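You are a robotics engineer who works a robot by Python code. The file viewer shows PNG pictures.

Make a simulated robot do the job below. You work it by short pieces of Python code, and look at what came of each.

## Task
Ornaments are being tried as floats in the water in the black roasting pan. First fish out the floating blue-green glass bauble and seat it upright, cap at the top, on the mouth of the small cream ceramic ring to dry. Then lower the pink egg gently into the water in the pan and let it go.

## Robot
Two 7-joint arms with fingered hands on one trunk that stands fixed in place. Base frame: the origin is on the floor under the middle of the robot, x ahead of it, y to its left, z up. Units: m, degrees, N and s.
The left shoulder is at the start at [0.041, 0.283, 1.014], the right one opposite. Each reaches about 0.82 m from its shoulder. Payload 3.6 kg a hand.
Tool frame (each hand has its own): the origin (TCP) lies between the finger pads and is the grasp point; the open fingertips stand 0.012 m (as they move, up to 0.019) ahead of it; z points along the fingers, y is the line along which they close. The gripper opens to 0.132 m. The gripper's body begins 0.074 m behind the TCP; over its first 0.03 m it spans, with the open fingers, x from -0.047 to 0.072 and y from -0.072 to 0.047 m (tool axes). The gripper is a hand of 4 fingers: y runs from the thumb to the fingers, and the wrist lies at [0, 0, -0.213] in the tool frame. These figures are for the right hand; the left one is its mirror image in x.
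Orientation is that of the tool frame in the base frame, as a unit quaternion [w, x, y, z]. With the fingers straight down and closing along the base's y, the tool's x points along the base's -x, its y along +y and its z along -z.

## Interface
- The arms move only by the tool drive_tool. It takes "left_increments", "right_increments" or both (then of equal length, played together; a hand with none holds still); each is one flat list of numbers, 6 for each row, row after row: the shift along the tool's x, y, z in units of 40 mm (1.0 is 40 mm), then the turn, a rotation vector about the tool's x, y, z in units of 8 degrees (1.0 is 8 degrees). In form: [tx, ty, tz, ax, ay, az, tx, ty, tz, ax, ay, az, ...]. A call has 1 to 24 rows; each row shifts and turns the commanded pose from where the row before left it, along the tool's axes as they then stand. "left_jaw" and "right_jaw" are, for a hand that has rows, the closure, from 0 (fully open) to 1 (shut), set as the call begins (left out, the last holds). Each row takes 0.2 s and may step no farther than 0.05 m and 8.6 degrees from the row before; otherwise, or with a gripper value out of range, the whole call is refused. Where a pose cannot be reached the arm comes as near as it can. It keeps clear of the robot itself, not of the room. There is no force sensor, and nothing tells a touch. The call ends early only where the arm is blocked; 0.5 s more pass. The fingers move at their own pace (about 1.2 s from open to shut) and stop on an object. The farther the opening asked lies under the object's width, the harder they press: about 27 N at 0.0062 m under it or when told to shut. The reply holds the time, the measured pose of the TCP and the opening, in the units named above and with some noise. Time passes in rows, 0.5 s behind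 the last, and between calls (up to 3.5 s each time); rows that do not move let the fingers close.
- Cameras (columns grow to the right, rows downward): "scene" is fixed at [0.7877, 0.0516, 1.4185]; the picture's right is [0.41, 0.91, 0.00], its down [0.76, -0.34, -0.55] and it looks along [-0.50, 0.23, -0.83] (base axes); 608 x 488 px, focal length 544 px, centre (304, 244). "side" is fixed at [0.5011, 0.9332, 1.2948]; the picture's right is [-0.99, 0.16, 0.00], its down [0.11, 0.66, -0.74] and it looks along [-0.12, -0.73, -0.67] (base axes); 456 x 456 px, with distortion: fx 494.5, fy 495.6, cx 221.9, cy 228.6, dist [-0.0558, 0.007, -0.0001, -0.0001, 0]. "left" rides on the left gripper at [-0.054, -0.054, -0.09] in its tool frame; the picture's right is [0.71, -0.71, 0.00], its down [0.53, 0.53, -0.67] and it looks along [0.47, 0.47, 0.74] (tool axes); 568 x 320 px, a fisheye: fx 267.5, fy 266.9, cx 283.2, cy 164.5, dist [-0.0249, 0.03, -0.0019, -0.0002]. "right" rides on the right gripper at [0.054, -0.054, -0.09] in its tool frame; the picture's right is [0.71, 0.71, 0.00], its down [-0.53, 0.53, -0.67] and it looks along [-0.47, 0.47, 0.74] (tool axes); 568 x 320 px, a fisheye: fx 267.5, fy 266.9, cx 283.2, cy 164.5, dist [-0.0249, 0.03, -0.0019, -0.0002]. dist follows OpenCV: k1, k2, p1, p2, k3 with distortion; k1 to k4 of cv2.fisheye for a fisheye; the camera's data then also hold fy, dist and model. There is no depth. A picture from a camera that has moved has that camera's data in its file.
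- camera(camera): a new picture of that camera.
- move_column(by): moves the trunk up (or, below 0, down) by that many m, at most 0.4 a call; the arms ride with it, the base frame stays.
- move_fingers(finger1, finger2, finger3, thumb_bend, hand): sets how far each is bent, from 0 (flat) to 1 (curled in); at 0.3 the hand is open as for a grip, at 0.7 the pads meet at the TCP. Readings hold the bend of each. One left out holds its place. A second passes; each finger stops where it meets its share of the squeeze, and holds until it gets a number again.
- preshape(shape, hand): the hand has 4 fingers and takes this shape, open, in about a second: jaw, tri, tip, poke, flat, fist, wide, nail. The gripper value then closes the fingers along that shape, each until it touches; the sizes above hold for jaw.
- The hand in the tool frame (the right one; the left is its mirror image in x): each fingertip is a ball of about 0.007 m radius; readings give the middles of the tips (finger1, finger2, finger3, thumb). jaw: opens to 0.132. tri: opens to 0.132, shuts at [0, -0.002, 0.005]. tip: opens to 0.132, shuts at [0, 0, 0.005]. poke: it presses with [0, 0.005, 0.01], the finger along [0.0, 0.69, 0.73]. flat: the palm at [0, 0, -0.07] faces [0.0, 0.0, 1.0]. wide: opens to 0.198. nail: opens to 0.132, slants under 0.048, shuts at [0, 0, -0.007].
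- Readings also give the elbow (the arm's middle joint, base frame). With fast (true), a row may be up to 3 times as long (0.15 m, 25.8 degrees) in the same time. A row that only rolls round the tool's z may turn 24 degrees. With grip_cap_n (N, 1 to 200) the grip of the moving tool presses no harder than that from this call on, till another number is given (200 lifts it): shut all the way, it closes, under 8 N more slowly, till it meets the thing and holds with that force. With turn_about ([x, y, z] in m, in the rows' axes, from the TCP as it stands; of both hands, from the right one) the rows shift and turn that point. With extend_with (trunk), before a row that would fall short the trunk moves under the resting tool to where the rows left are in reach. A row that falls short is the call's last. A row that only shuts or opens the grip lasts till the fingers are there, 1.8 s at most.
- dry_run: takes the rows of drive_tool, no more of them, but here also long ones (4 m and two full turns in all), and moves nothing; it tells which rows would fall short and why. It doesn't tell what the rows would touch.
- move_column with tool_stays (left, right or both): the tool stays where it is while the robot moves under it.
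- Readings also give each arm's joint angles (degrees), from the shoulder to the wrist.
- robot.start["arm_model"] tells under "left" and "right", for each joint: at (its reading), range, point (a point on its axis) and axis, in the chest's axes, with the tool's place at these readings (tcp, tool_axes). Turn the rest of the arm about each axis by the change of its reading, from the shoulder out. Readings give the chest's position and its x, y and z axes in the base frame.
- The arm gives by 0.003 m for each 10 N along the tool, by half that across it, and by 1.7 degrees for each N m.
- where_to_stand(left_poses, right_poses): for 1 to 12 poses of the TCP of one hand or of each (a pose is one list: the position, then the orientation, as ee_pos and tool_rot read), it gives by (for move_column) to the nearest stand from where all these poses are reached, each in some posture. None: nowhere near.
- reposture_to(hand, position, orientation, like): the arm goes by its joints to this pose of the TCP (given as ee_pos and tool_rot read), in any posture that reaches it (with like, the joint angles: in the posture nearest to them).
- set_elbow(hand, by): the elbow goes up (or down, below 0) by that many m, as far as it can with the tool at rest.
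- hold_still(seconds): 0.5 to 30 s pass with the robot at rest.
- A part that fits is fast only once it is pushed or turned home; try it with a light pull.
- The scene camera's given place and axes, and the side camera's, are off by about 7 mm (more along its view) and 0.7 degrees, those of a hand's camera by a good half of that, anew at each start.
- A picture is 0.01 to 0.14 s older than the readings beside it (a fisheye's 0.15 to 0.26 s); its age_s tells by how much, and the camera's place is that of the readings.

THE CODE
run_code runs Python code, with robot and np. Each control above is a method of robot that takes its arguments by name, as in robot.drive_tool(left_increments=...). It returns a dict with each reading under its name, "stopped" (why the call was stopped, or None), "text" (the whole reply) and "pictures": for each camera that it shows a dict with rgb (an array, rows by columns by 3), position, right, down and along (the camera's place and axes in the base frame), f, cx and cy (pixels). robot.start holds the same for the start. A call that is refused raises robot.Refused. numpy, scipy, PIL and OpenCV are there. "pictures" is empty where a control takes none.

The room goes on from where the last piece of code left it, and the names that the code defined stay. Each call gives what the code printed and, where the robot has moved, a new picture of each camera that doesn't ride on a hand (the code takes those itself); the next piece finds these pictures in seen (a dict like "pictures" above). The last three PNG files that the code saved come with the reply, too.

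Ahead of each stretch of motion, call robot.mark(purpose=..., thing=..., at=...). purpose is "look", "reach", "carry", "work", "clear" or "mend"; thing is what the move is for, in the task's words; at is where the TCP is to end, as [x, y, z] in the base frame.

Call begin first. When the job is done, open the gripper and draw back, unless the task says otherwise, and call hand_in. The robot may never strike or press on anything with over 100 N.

Request:
begin()

```text
The code runs in /workdir/runs/start0.
t: 0.0
left_ee_pos: [0.2496, 0.3847, 0.8986]
left_tool_rot: [-0.001, -0.002, 1.0, 0.001]
left_width: 0.1319
left_shape: jaw
left_bend: [0.3, 0.3, 0.3, 0.3]
left_fingertips: [[-0.0726, -0.0004, 0.0049], [-0.0003, 0.0729, 0.0052], [0.0724, -0.0006, 0.0052], [0.0011, -0.0732, 0.0048]]
left_joint angles: [0.5, 90.3, 31.0, 141.8, -69.2, 105.3, -35.0]
left_elbow: [0.0683, 0.5951, 1.0293]
right_ee_pos: [0.4165, 0.036, 0.9195]
right_tool_rot: [-0.001, -0.001, 1.0, 0.0]
right_width: 0.132
right_shape: jaw
right_bend: [0.3, 0.3, 0.3, 0.3]
right_fingertips: [[0.072, 0.0, 0.0051], [0.0002, 0.072, 0.0045], [-0.0726, -0.0002, 0.0049], [-0.0001, -0.0727, 0.0049]]
right_joint angles: [92.0, 12.8, -47.3, 84.8, 81.7, -115.2, -3.5]
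right_elbow: [0.3738, -0.226, 1.015]
trunk travel left (down, up): [-0.292, 0.384]
chest position: [0.0216, 0.0001, 1.0156]
chest axes: [[0.9947, 0.0004, -0.1026], [-0.0004, 1.0, -0.0001], [0.1026, 0.0001, 0.9947]]
at 0 s; pictures: scene, side
```

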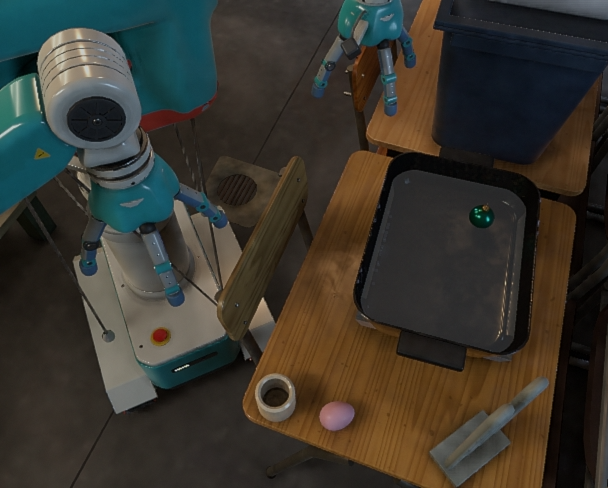

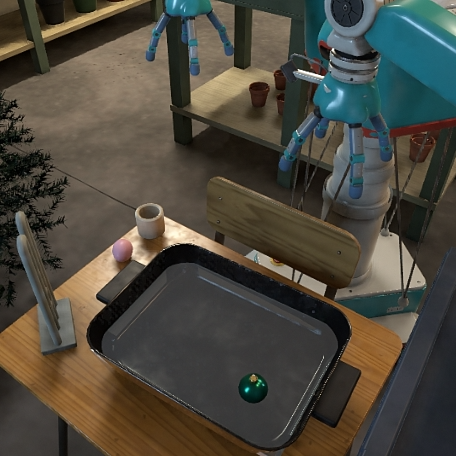

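```python
import numpy as np, cv2
from PIL import Image
s=robot.start
print(s.keys())
for k,p in s['pictures'].items():
    print(k,{a:(b if a!='rgb' else b.shape) for a,b in p.items()})
print(s['arm_model'])
print(s['text'])
def save(p,name,box=None,sc=2):
    im=Image.fromarray(p['rgb'] if isinstance(p,dict) else p)
    if box: im=im.crop(box)
    im=im.resize((int(im.width*sc),int(im.height*sc)),Image.BICUBIC); im.save(name)
save(s['pictures']['scene'],'a.png',sc=2.4)
save(s['pictures']['side'],'b.png',sc=2.6)
```

```text
dict_keys(['stopped', 'text', 't', 'left_ee_pos', 'left_tool_rot', 'left_width', 'left_shape', 'left_bend', 'left_fingertips', 'left_joint angles', 'left_elbow', 'right_ee_pos', 'right_tool_rot', 'right_width', 'right_shape', 'right_bend', 'right_fingertips', 'right_joint angles', 'right_elbow', 'trunk travel left (down, up)', 'chest position', 'chest axes', 'pictures', 'arm_model'])
scene {'position': array([0.7877, 0.0516, 1.4185]), 'right': array([0.4087, 0.9127, 0.    ]), 'down': array([ 0.7618, -0.3411, -0.5507]), 'along': array([-0.5026,  0.2251, -0.8347]), 'f': 543.6, 'cx': 304.0, 'cy': 244.0, 'age_s': 0.128, 'rgb': (488, 608, 3)}
right {'position': array([ 0.3612, -0.0158,  1.01  ]), 'right': array([-7.082e-01,  7.060e-01, -4.000e-04]), 'down': array([0.5247, 0.5268, 0.6687]), 'along': array([ 0.4723,  0.4734, -0.7435]), 'f': 267.5, 'cx': 283.2, 'cy': 164.5, 'fy': 266.9, 'dist': array([-0.0249,  0.03  , -0.0019, -0.0002]), 'model': 'fisheye', 'age_s': 0.215, 'rgb': (320, 568, 3)}
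left {'position': array([0.3045, 0.3321, 0.9886]), 'right': array([-0.7062, -0.708 ,  0.0015]), 'down': array([-0.5254,  0.5254,  0.6693]), 'along': array([-0.4746,  0.4718, -0.743 ]), 'f': 267.5, 'cx': 283.2, 'cy': 164.5, 'fy': 266.9, 'dist': array([-0.0249,  0.03  , -0.0019, -0.0002]), 'model': 'fisheye', 'age_s': 0.192, 'rgb': (320, 568, 3)}
side {'position': array([0.5011, 0.9332, 1.2948]), 'right': array([-0.9877,  0.1564,  0.    ]), 'down': array([ 0.1051,  0.6639, -0.7404]), 'along': array([-0.1158, -0.7313, -0.6722]), 'f': 494.5, 'cx': 221.9, 'cy': 228.6, 'fy': 495.6, 'dist': array([-0.0558,  0.007 , -0.0001, -0.0001,  0.    ]), 'model': 'radial', 'age_s': 0.113, 'rgb': (456, 456, 3)}
{'left': {'at': [0.48, 90.26, 31.01, 141.83, -69.16, 105.34, -35.03], 'range': [[-66.0, 170.0], [-23.0, 147.0], [-147.0, 147.0], [2.0, 144.0], [-164.0, 164.0], [-115.0, 115.0], [-172.0, 172.0]], 'point': [[0.0191, 0.2145, 0.0014], [0.0192, 0.2825, 0.0015], [0.0195, 0.3761, 0.0019], [0.0448, 0.5944, 0.0181], [0.1128, 0.5396, 0.0596], [0.2156, 0.3851, 0.1222], [0.2212, 0.3851, 0.0675]], 'axis': [[0.0002, -0.9553, -0.2956], [1.0, -0.0025, 0.0089], [-0.0025, -1.0, -0.0046], [0.5228, 0.0026, -0.8524], [-0.5249, 0.7889, -0.3195], [0.8137, 0.5752, 0.0835], [-0.1019, -0.0002, 0.9948]], 'slides': [False, False, False, False, False, False, False], 'tcp': [0.2373, 0.3852, -0.0896], 'tool_axes': [[-0.9948, -0.0015, -0.1019], [-0.0015, 1.0, 0.0001], [0.1019, 0.0002, -0.9948]]}, 'right': {'at': [91.97, 12.77, -47.28, 84.85, 81.7, -115.2, -3.45], 'range': [[-66.0, 170.0], [-23.0, 147.0], [-147.0, 147.0], [2.0, 144.0], [-164.0, 164.0], [-115.0, 115.0], [-172.0, 172.0]], 'point': [[0.0191, -0.2146, 0.0014], [0.0391, -0.2765, 0.0213], [0.1324, -0.2687, 0.0223], [0.3477, -0.2242, 0.0372], [0.3777, -0.1408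, 0.0759], [0.3796, 0.0361, 0.1598], [0.3852, 0.0361, 0.1051]], 'axis': [[-0.0002, -0.9554, 0.2955], [0.0351, -0.2953, -0.9548], [0.9964, 0.0838, 0.0107], [0.0263, -0.4288, 0.903], [0.0096, 0.9034, 0.4287], [0.9929, -0.0593, 0.1027], [0.1029, -0.0004, -0.9947]], 'slides': [False, False, False, False, False, False, False], 'tcp': [0.4015, 0.036, -0.0519], 'tool_axes': [[-0.9947, -0.001, -0.1029], [-0.0009, 1.0, -0.0005], [0.1029, -0.0004, -0.9947]]}}
t: 0.0
left_ee_pos: [0.2496, 0.3847, 0.8986]
left_tool_rot: [-0.001, -0.002, 1.0, 0.001]
left_width: 0.1319
left_shape: jaw
left_bend: [0.3, 0.3, 0.3, 0.3]
left_fingertips: [[-0.0726, -0.0004, 0.0049], [-0.0003, 0.0729, 0.0052], [0.0724, -0.0006, 0.0052], [0.0011, -0.0732, 0.0048]]
left_joint angles: [0.5, 90.3, 31.0, 141.8, -69.2, 105.3, -35.0]
left_elbow: [0.0683, 0.5951, 1.0293]
right_ee_pos: [0.4165, 0.036, 0.9195]
right_tool_rot: [-0.001, -0.001, 1.0, 0.0]
right_width: 0.132
right_shape: jaw
right_bend: [0.3, 0.3, 0.3, 0.3]
right_fingertips: [[0.072, 0.0, 0.0051], [0.0002, 0.072, 0.0045], [-0.0726, -0.0002, 0.0049], [-0.0001, -0.0727, 0.0049]]
right_joint angles: [92.0, 12.8, -47.3, 84.8, 81.7, -115.2, -3.5]
right_elbow: [0.3738, -0.226, 1.015]
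trunk travel left (down, up): [-0.292, 0.384]
chest position: [0.0216, 0.0001, 1.0156]
chest axes: [[0.9947, 0.0004, -0.1026], [-0.0004, 1.0, -0.0001], [0.1026, 0.0001, 0.9947]]
at 0 s; pictures: a.png, b.png
```

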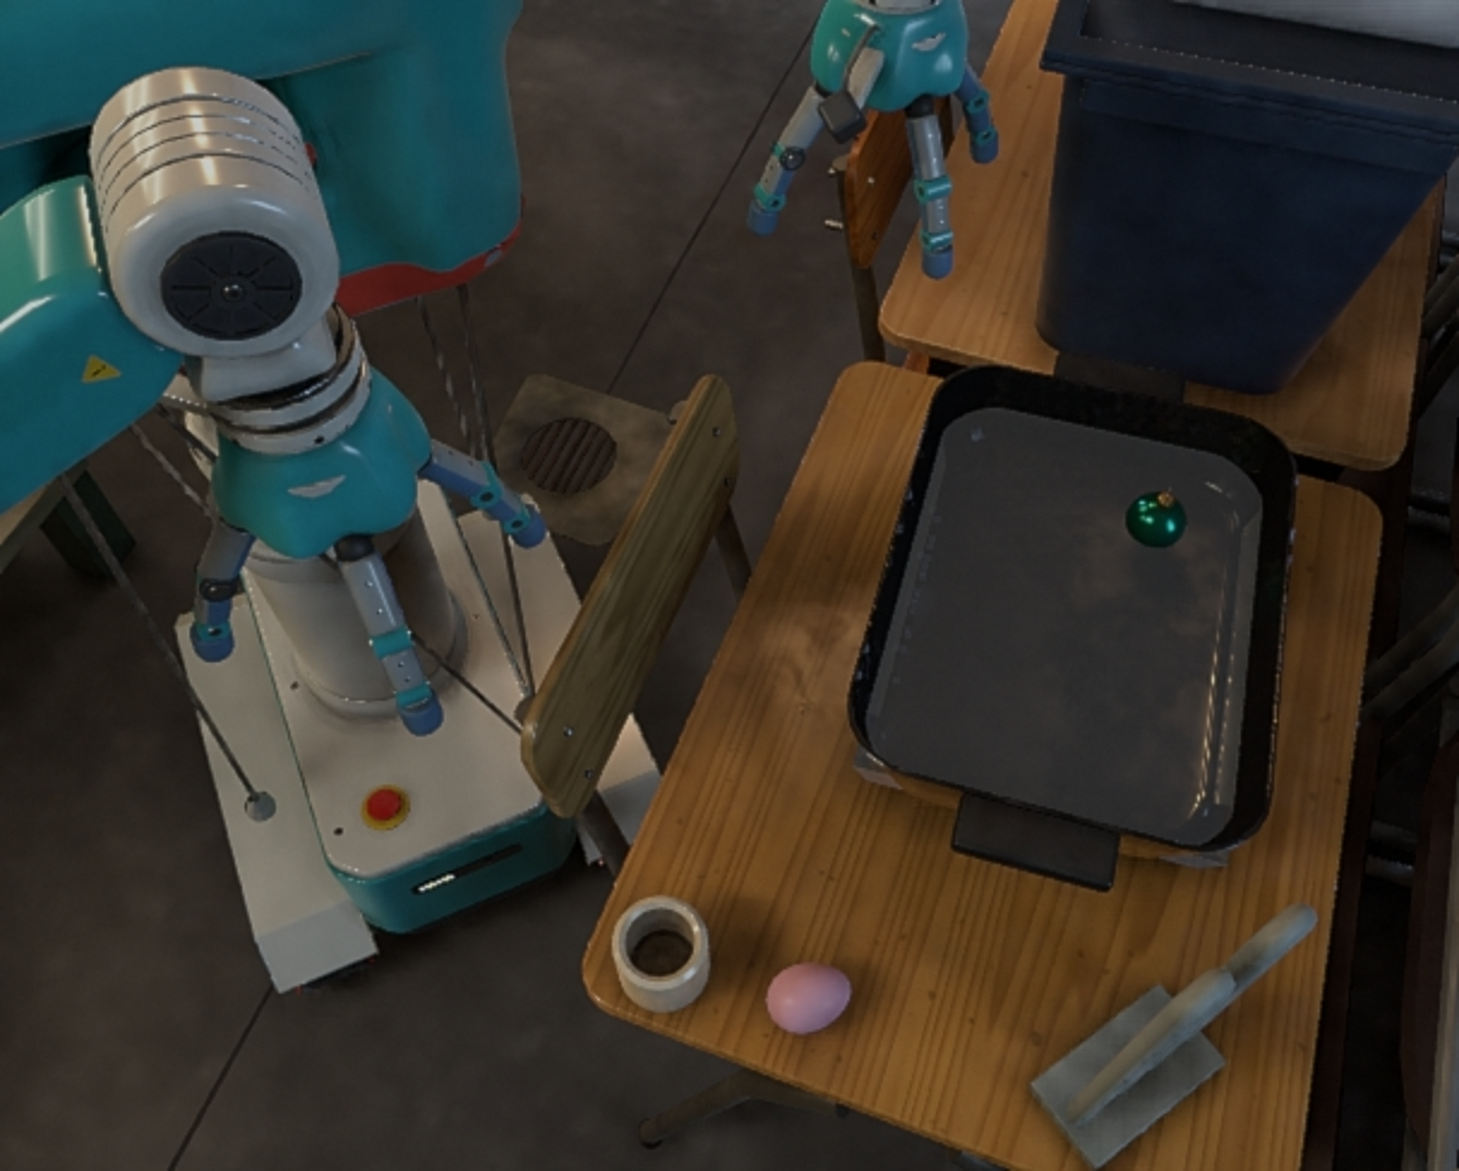

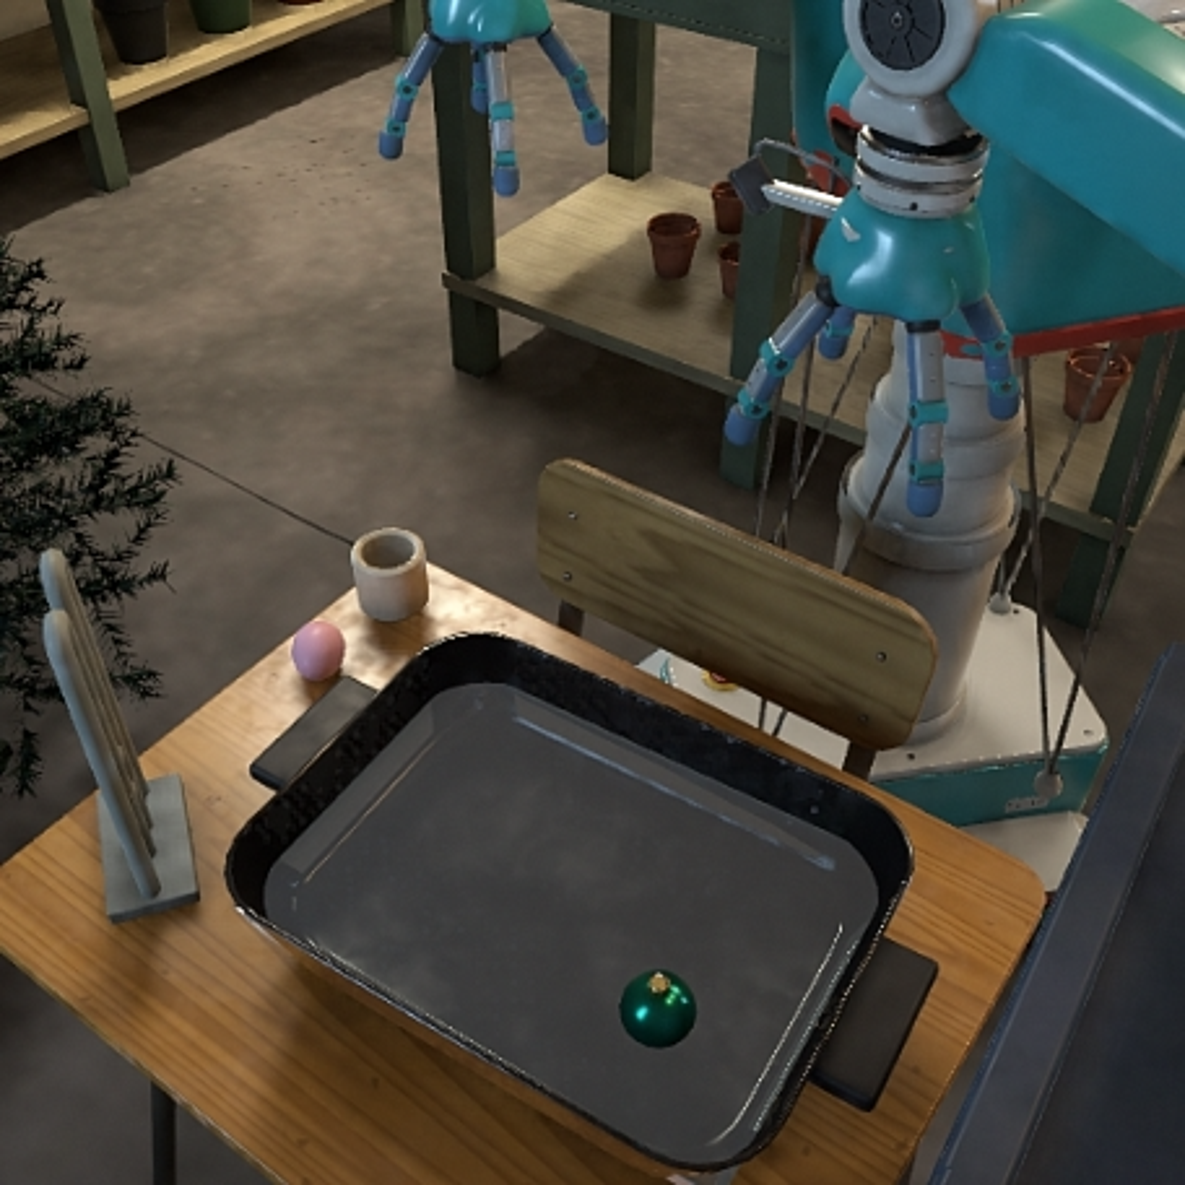

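```python
P=s['pictures']
def ray(p,u,v):
    fx=p['f']; fy=p.get('fy',fx)
    K=np.array([[fx,0,p['cx']],[0,fy,p['cy']],[0,0,1.]])
    pt=np.array([[[u,v]]],float)
    m=p.get('model')
    if m=='fisheye': x,y=cv2.fisheye.undistortPoints(pt,K,np.array(p['dist'],float))[0,0]
    elif m=='radial': x,y=cv2.undistortPoints(pt,K,np.array(p['dist'],float))[0,0]
    else: x,y=(u-p['cx'])/fx,(v-p['cy'])/fy
    d=x*np.array(p['right'])+y*np.array(p['down'])+np.array(p['along'])
    return np.array(p['position'],float),d/np.linalg.norm(d)
def proj(p,X):
    X=np.atleast_2d(np.array(X,float))
    R=np.array([p['right'],p['down'],p['along']],float)
    c=(X-np.array(p['position']))@R.T
    fx=p['f']; fy=p.get('fy',fx)
    K=np.array([[fx,0,p['cx']],[0,fy,p['cy']],[0,0,1.]])
    m=p.get('model')
    if m=='fisheye':
        r=np.hypot(c[:,0],c[:,1]); th=np.arctan2(r,c[:,2]); k=p['dist']
        td=th*(1+k[0]*th**2+k[1]*th**4+k[2]*th**6+k[3]*th**8)
        return np.c_[fx*td*c[:,0]/r+p['cx'],fy*td*c[:,1]/r+p['cy']]
    d=np.array(p['dist'],float) if m=='radial' else np.zeros(5)
    return cv2.projectPoints(c,np.zeros(3),np.zeros(3),K,d)[0][:,0]
def tri(*rs):
    A=np.zeros((3,3));b=np.zeros(3)
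    for o,d in rs:
        M=np.eye(3)-np.outer(d,d);A+=M;b+=M@o
    X=np.linalg.solve(A,b)
    return X,[float(np.linalg.norm(np.cross(X-o,d))) for o,d in rs]
def onz(p,u,v,z):
    o,d=ray(p,u,v); return o+d*(z-o[2])/d[2]
np.set_printoptions(precision=4,suppress=True)
sc,sd=P['scene'],P['side']
def T(a,b): return tri(ray(sc,a[0]/2.4-.5,a[1]/2.4-.5),ray(sd,b[0]/2.6-.5,b[1]/2.6-.5))
print('bauble',T((1156,518),(658,1008)))
print('cap',T((1165,497),(658,982)))
print('egg',T((808,997),(318,651)))
print('ring top',T((660,941),(388,550)))
print('R f2',T((528,528),(507,181)),'R f3',T((422,713),(389,145)),'R th',T((213,642),(479,100)))
print('L f3(+x)',T((937,262),(740,428)),'L th',T((764,220),(832,345)),'L f2',T((985,148),(924,498)))
print('handle near',T((953,848),(345,677)),T((1112,887),(251,770)))
print('stand',T((1305,915),(60,625)),T((1222,985),(53,560)))
print('chair screws',T((569,732),(573,515)),T((716,432),(881,657)))
save(P['left'],'a.png');save(P['right'],'b.png')
```

```text
bauble (array([0.3968, 0.5703, 0.6456]), [0.0019347467407797954, 0.0019347467407797104])
cap (array([0.3975, 0.5694, 0.6718]), [0.002297993113202431, 0.0022979931132024096])
egg (array([0.5906, 0.1936, 0.5859]), [0.00024582200397918843, 0.0002458220039791736])
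ring top (array([0.5292, 0.119 , 0.6188]), [0.00010138331476759135, 0.00010138331476792337])
R f2 (array([0.4198, 0.1119, 0.9226]), [0.00023641232636238278, 0.00023641232636229735]) R f3 (array([0.4949, 0.0384, 0.9229]), [0.0005344443340497714, 0.0005344443340496943]) R th (array([ 0.4233, -0.0357,  0.9228]), [0.0008818234249931656, 0.0008818234249932546])
L f3(+x) (array([0.3259, 0.3873, 0.9024]), [0.0019523723967949074, 0.001952372396794918]) L th (array([0.2522, 0.3131, 0.9015]), [0.0011434455777704264, 0.0011434455777704223]) L f2 (array([0.2511, 0.4617, 0.9033]), [0.0014918766492301708, 0.001491876649230071])
handle near (array([0.5631, 0.3016, 0.662 ]), [5.904074928361729e-05, 5.9040749283713936e-05]) (array([0.6245, 0.3764, 0.663 ]), [0.00012271990838678008, 0.0001227199083867265])
stand (array([0.7045, 0.388 , 0.8124]), [0.001653861037356641, 0.001653861037356633]) (array([0.716 , 0.3316, 0.8131]), [0.0016384830539433203, 0.0016384830539434199])
chair screws (array([0.3766, 0.1163, 0.6335]), [0.0005762883791320823, 0.0005762883791319565]) (array([0.1781, 0.3124, 0.6325]), [0.0007946916175249358, 0.0007946916175250095])
at 0 s; pictures: a.png, b.png
```

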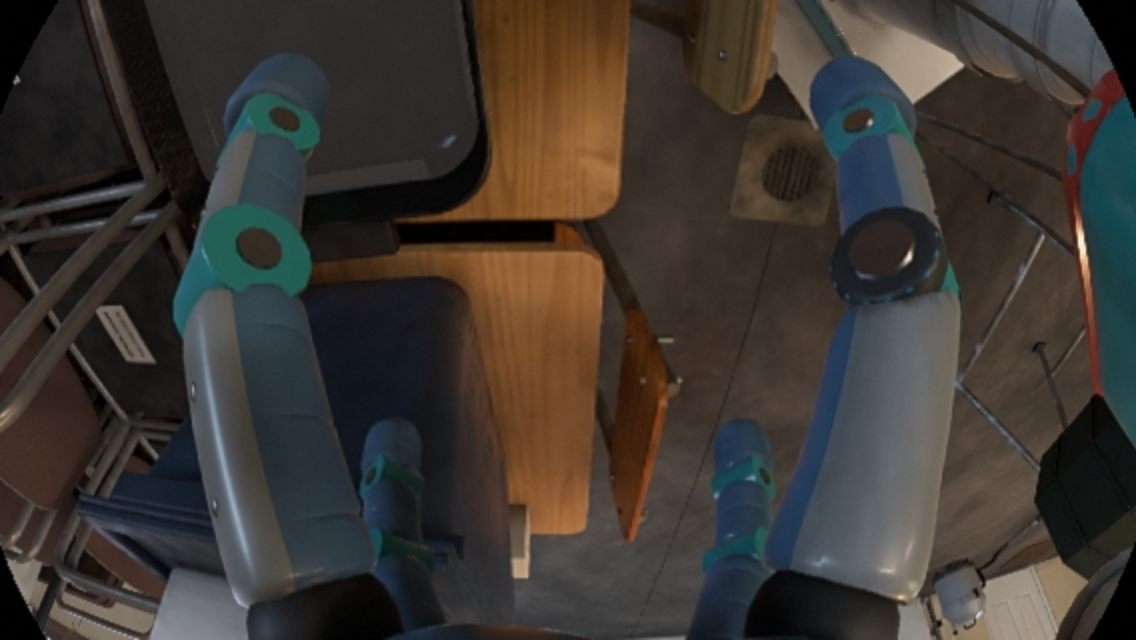

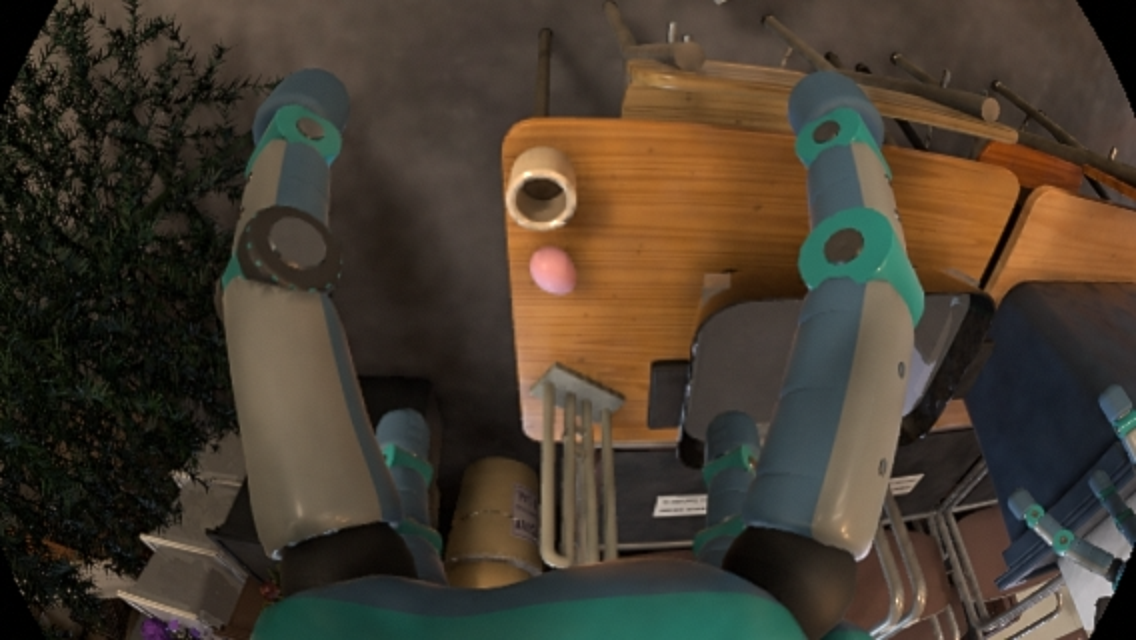

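```python
def avg(cam,n=6):
    ps=[robot.camera(camera=cam) for _ in range(n)]
    p=dict(ps[-1]['pictures'][cam]); 
    st=np.array([q['pictures'][cam]['rgb'] for q in ps],float)
    p['rgb']=st.mean(0).round().astype(np.uint8); p['t']=[q.get('t') for q in ps]
    return p
sc=avg('scene');sd=avg('side');rc=avg('right',3)
print(sc['t'],sd['t'])
def crop(p,c,r=25,k=10,gam=1.0):
    x0,y0=int(c[0])-r,int(c[1])-r
    a=p['rgb']
    if gam!=1: a=(255*(a/255.)**gam).astype(np.uint8)
    im=np.array(Image.fromarray(a).crop((x0,y0,x0+2*r,y0+2*r)).resize((2*r*k,2*r*k),Image.BICUBIC))
    return im,(x0,y0)
def sheet(items,name,cols=3):
    ims=[]
    for it in items:
        im,o=crop(*it); print(o,end=' '); ims.append(im)
    while len(ims)%cols: ims.append(np.zeros_like(ims[0]))
    Image.fromarray(np.vstack([np.hstack(ims[i:i+cols]) for i in range(0,len(ims),cols)])).save(name); print()
sheet([(sc,(482,215)),(sc,(275,397)),(sc,(337,415)),(sd,(253,387)),(sd,(150,220)),(sd,(122,250))],'a.png')
sheet([(rc,(271,95)),(rc,(276,135))],'b.png',2)
```

```text
[None, None, None, None, None, None] [None, None, None, None, None, None]
(457, 190) (250, 372) (312, 390) (228, 362) (125, 195) (97, 225) 
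(246, 70) (251, 110)
at 0 s; pictures: a.png, b.png
```

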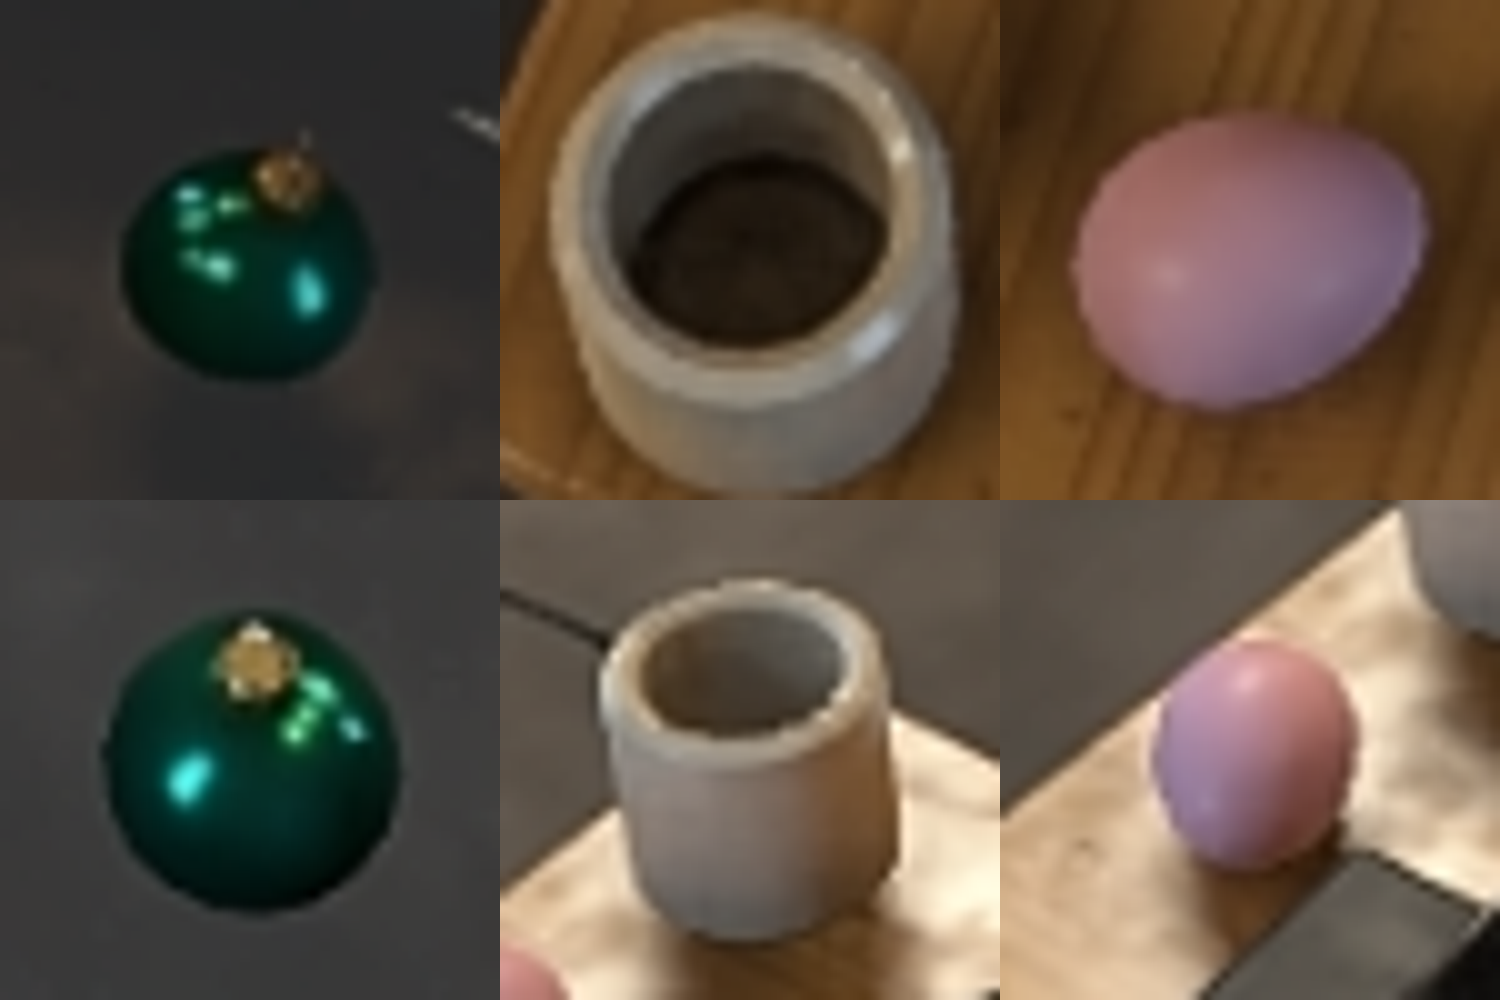

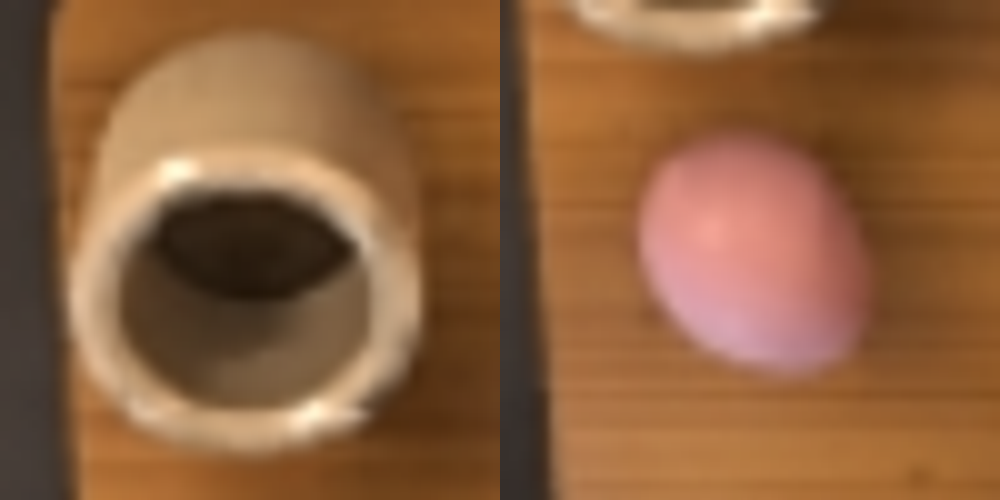

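```python
def avgf(cam,n=12):
    ps=[robot.camera(camera=cam)['pictures'][cam] for _ in range(n)]
    p=dict(ps[-1]); p['fl']=np.array([q['rgb'] for q in ps],float).mean(0); p['rgb']=p['fl'].round().astype(np.uint8); return p
sc=avgf('scene');sd=avgf('side')
def enh(p,c,r,k,lo,hi):
    x0,y0=int(c[0])-r,int(c[1])-r
    a=p.get('fl',p['rgb'].astype(float))[y0:y0+2*r,x0:x0+2*r]
    a=cv2.resize(a.astype(np.float32),None,fx=k,fy=k,interpolation=cv2.INTER_CUBIC)
    return np.clip((a-lo)/(hi-lo)*255,0,255).astype(np.uint8)
Image.fromarray(np.hstack([enh(sc,(482,222),40,9,20,75),enh(sd,(253,392),40,9,30,85)])).save('a.png')
Image.fromarray(enh(sc,(450,260),125,5,0,110)).save('b.png')
Image.fromarray(enh(sd,(225,305),150,4,0,130)).save('c.png')
```

```text
at 0 s; pictures: a.png, b.png, c.png
```

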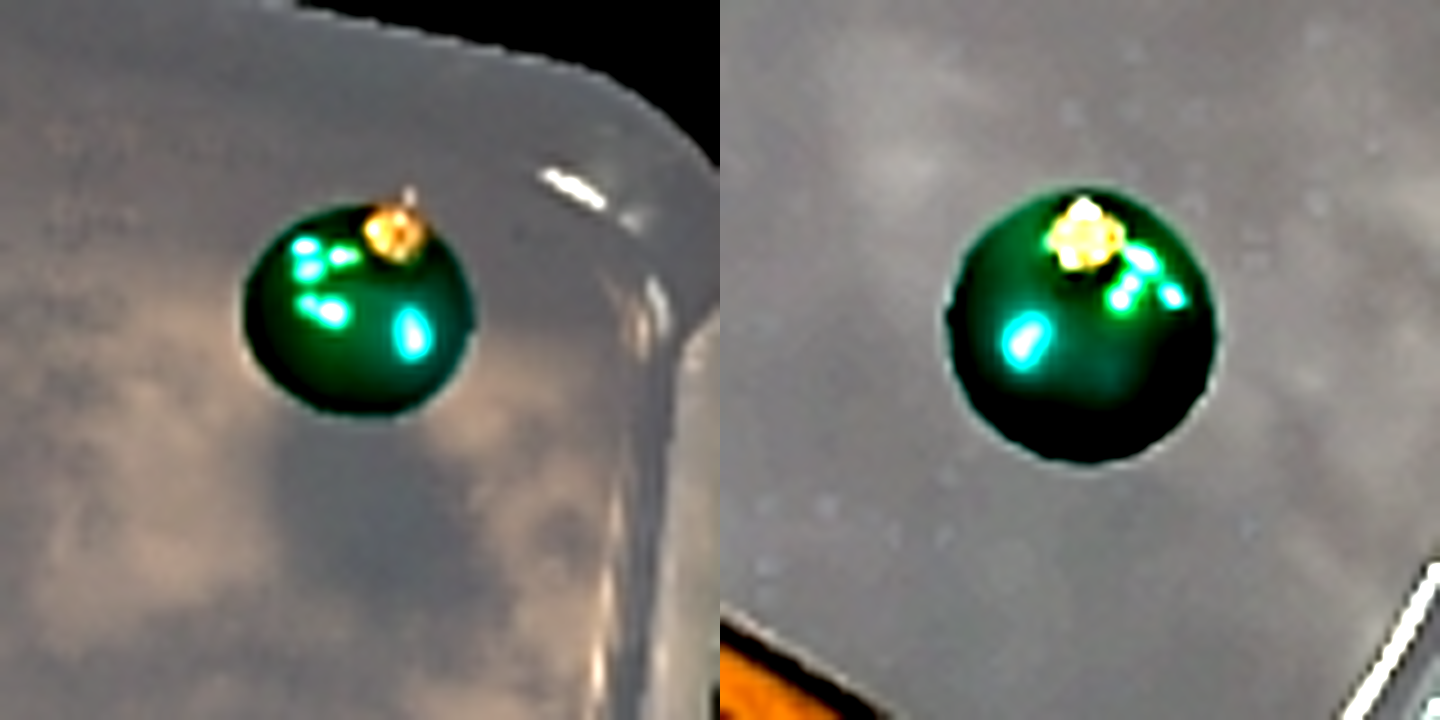

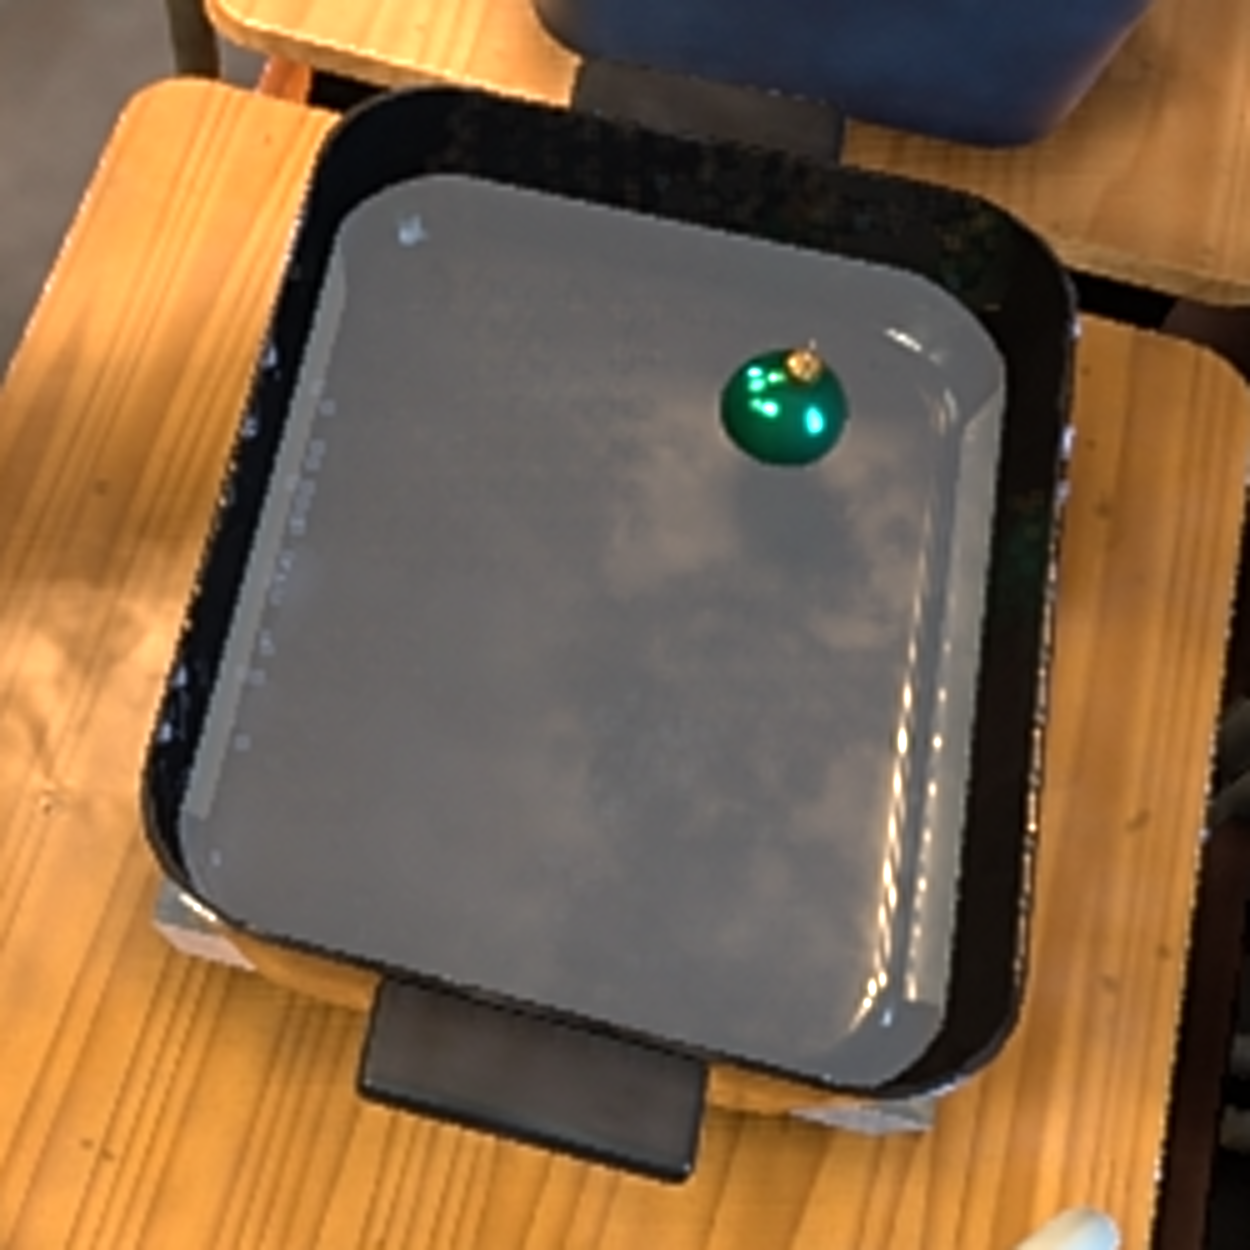

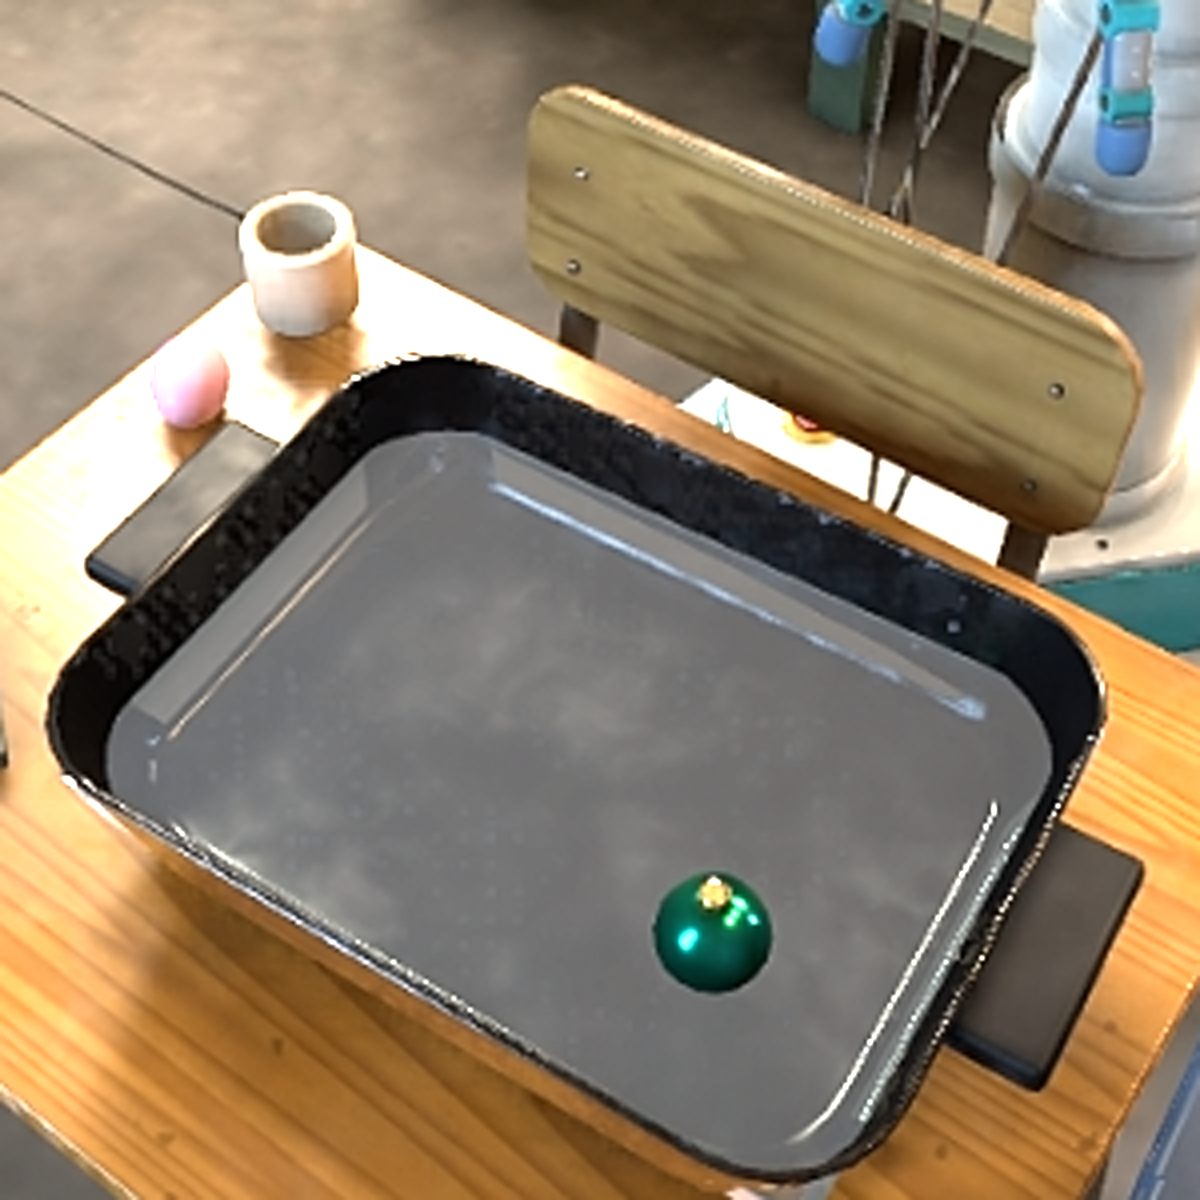

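```python
from scipy.ndimage import map_coordinates
from scipy.optimize import least_squares
def edgepts(p,c,r0,r1,feat,n=48,skip=None):
    F=feat(p.get('fl',p['rgb'].astype(float)));out=[]
    for a in np.linspace(0,2*np.pi,n,endpoint=False):
        if skip and skip(np.degrees(a)): continue
        rr=np.linspace(r0,r1,int((r1-r0)*10))
        v=map_coordinates(F,[c[1]+rr*np.sin(a),c[0]+rr*np.cos(a)],order=3)
        g=np.gradient(v); i=np.argmax(g)
        out.append([c[0]+rr[i]*np.cos(a),c[1]+rr[i]*np.sin(a)])
    return np.array(out)
def cone(p,pts):
    D=np.array([ray(p,*q)[1] for q in pts]); d0=D.mean(0); d0/=np.linalg.norm(d0)
    def f(x):
        d=x[:3]/np.linalg.norm(x[:3]); return np.r_[np.arccos(D@d)-x[3],(np.linalg.norm(x[:3])-1)]
    r=least_squares(f,np.r_[d0,0.03],loss='soft_l1',f_scale=3e-4)
    d=r.x[:3]/np.linalg.norm(r.x[:3]); return (np.array(p['position']),d),r.x[3],f(r.x)[:-1]*p['f']
e1=edgepts(sc,(481.3,216),9,16,lambda a:a[...,0],skip=lambda a:270<a<330)
e2=edgepts(sd,(252.8,387.5),11,19,lambda a:a[...,0],skip=lambda a:250<a<290)
r1,a1,res1=cone(sc,e1);r2,a2,res2=cone(sd,e2)
B,_=tri(r1,r2);print(B,_,2*np.sin(a1)*np.linalg.norm(B-r1[0]),2*np.sin(a2)*np.linalg.norm(B-r2[0]))
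print(res1.round(1),res2.round(1))
# waterline / rim
wl_sc=np.array([(450,174),(600,204),(900,266),(1003,370),(985,600),(945,1000),(335,235),(260,510),(182,800)])/5+[325,135]-.5
wl_sd=np.array([(440,432),(700,530),(980,660),(1052,760),(365,460),(240,580),(110,745)])/4+[75,155]-.5
rim_sc=np.array([(440,86),(700,135),(970,192),(1078,300),(1055,600),(1026,980),(900,1097),(550,1020),(230,935),(143,790),(230,470),(320,150)])/5+[325,135]-.5
rim_sd=np.array([(440,355),(750,475),(1050,600),(1105,700),(1000,905),(880,1140),(790,1182),(400,980),(70,785),(47,720),(200,535),(345,385)])/4+[75,155]-.5
def rrect(x,Q):
    c,sn=np.cos(x[2]),np.sin(x[2]); q=(Q[:,:2]-x[:2])@np.array([[c,-sn],[sn,c]])
    d=np.abs(q)-(x[3:5]-x[5]); return np.linalg.norm(np.maximum(d,0),axis=1)+np.minimum(d.max(1),0)-x[5]
def fitrr(a,b,z0):
    f=lambda x: rrect(x,np.array([onz(sc,*q,x[6]) for q in a]+[onz(sd,*q,x[6]) for q in b]))
    r=least_squares(f,[.44,.48,np.radians(-40),.18,.13,.04,z0]);return r.x,r.fun
rim,f=fitrr(rim_sc,rim_sd,.67);print('rim',rim,np.degrees(rim[2]),f)
wat,f=fitrr(wl_sc,wl_sd,.63);print('water',wat,np.degrees(wat[2]),f)
print('bauble to rim / waterline',rrect(rim,B[None]),rrect(wat,B[None]))
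print('bin corner',T((1042,65),(1172,645)))
print('table corner',T((862,365),(1043,890)), 'stand base', T((1098,1163),(108,915)),T((1222,1062),(198,897)),T((1160,987),(181,773)))
```

```text
[0.3971 0.5706 0.6438] [0.0013228748110278544, 0.001322874811027826] 0.041637202257746996 0.04223460404537893
[ 0.1  0.5  0.   0.2  0.2  0.4  0.3  0.3  0.2  0.2 -0.1 -0.4 -0.5 -0.5
 -0.3 -0.3 -0.4 -0.4 -0.3 -0.1 -0.   0.3  0.3  0.5  0.5  0.5  0.5  0.2
  0.2  0.  -2.6 -0.1 -0.  -0.2 -0.2  0.  -0.1 -0.1 -0.2 -0.1 -0.2] [ 0.2  0.3  0.3  0.2  0.3  0.   0.1 -0.  -0.1 -0.1 -0.  -0.3 -0.2 -0.3
  0.  -0.2 -0.1 -0.1  0.   0.2  0.1  0.3  0.2 -0.1  0.5  0.1  0.  -0.1
  0.3  0.1 -0.1 -0.3 -0.2 -0.1  0.1  0.  -0.1 -0.2 -0.3 -0.2  0.1 -0.1
  0.2]
rim [ 0.4326  0.4785 -0.7014  0.1785  0.1344  0.0476  0.6722] -40.18617848670425 [ 0.0014  0.0027  0.0029  0.0017 -0.0006 -0.002  -0.0001  0.0024  0.003
  0.0013  0.0003 -0.0008 -0.0031 -0.0006  0.0021 -0.0016 -0.0043 -0.0021
  0.0004  0.0002  0.0009 -0.0006 -0.0023 -0.0014]
water [ 0.4313  0.4793 -0.713   0.1685  0.1221  0.0537  0.6381] -40.85117358277867 [ 0.0008 -0.001   0.0022  0.0004 -0.0008 -0.0007  0.0014  0.0004  0.0006
 -0.0006 -0.0001 -0.0007 -0.0025 -0.0016  0.001   0.0011]
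bauble to rim / waterline [-0.0868] [-0.0755]
bin corner (array([0.1635, 0.56  , 0.88  ]), [0.0013977333170837854, 0.0013977333170837624])
table corner (array([0.1092, 0.4826, 0.5663]), [0.0009316965873180326, 0.0009316965873180371]) stand base (array([0.7524, 0.3421, 0.4845]), [0.00957159144345937, 0.009571591443459272]) (array([0.7024, 0.408 , 0.5705]), [0.027995249298080692, 0.027995249298080668]) (array([0.6781, 0.3688, 0.6565]), [0.007805061289060765, 0.007805061289060633])
at 0 s; pictures: none, as the robot has not moved
```

```python
rc=avgf('right',8);lc=avgf('left',8)
from scipy.spatial.transform import Rotation as Rot
def RM(q): return Rot.from_quat([q[1],q[2],q[3],q[0]]).as_matrix()
def tipsW(r,h): return np.array(r[h+'_ee_pos'])+np.array(r[h+'_fingertips'])@RM(r[h+'_tool_rot']).T
def view(p,c,r,k,pts=None,gam=0.8):
    x0,y0=int(c[0])-r,int(c[1])-r
    a=p.get('fl',p['rgb']).astype(np.float32)
    a=np.pad(a,((200,200),(200,200),(0,0)))[y0+200:y0+200+2*r,x0+200:x0+200+2*r]
    a=cv2.resize(a,None,fx=k,fy=k,interpolation=cv2.INTER_CUBIC)
    a=np.ascontiguousarray((255*np.clip(a/255,0,1)**gam).astype(np.uint8))
    if pts is not None:
        for q in proj(p,pts):
            cv2.circle(a,(int(round((q[0]-x0+.5)*k-.5)),int(round((q[1]-y0+.5)*k-.5))),1,(255,0,0),-1)
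    return a
def circ(c,r,n=36,ax=(0,0,1)):
    ax=np.array(ax,float);ax/=np.linalg.norm(ax);u=np.cross(ax,[1,0.1,0.01]);u/=np.linalg.norm(u);v=np.cross(ax,u)
    t=np.linspace(0,2*np.pi,n,endpoint=False); return np.array(c)+r*(np.outer(np.cos(t),u)+np.outer(np.sin(t),v))
def sph(p,c,r,n=24): return circ(c,r,n,np.array(c)-p['position'])
def grid(ims,name,cols):
    ims=list(ims)
    while len(ims)%cols: ims.append(np.zeros_like(ims[0]))
    Image.fromarray(np.vstack([np.hstack(ims[i:i+cols]) for i in range(0,len(ims),cols)])).save(name)
tp=np.vstack([tipsW(s,'left'),tipsW(s,'right')])
grid([view(p,proj(p,t)[0],16,10,sph(p,t,.007)) for p in (sc,sd) for t in tp],'a.png',4)
RG=np.array([.5292,.119,.6188])
pts=np.vstack([circ(RG,.021),circ(RG-[0,0,.004],.0297),circ([*RG[:2],.568],.0297),circ([*RG[:2],.568],.021)])
grid([view(p,proj(p,RG-[0,0,.02])[0],30,9,pts) for p in (sc,sd,rc)],'b.png',3)
grid([view(p,(284,160),160,4,np.vstack([sph(p,t,.007) for t in tipsW(s,h)])) for p,h in ((lc,'left'),)],'c.png',1)
```

```text
at 0 s; pictures: a.png, b.png, c.png
```

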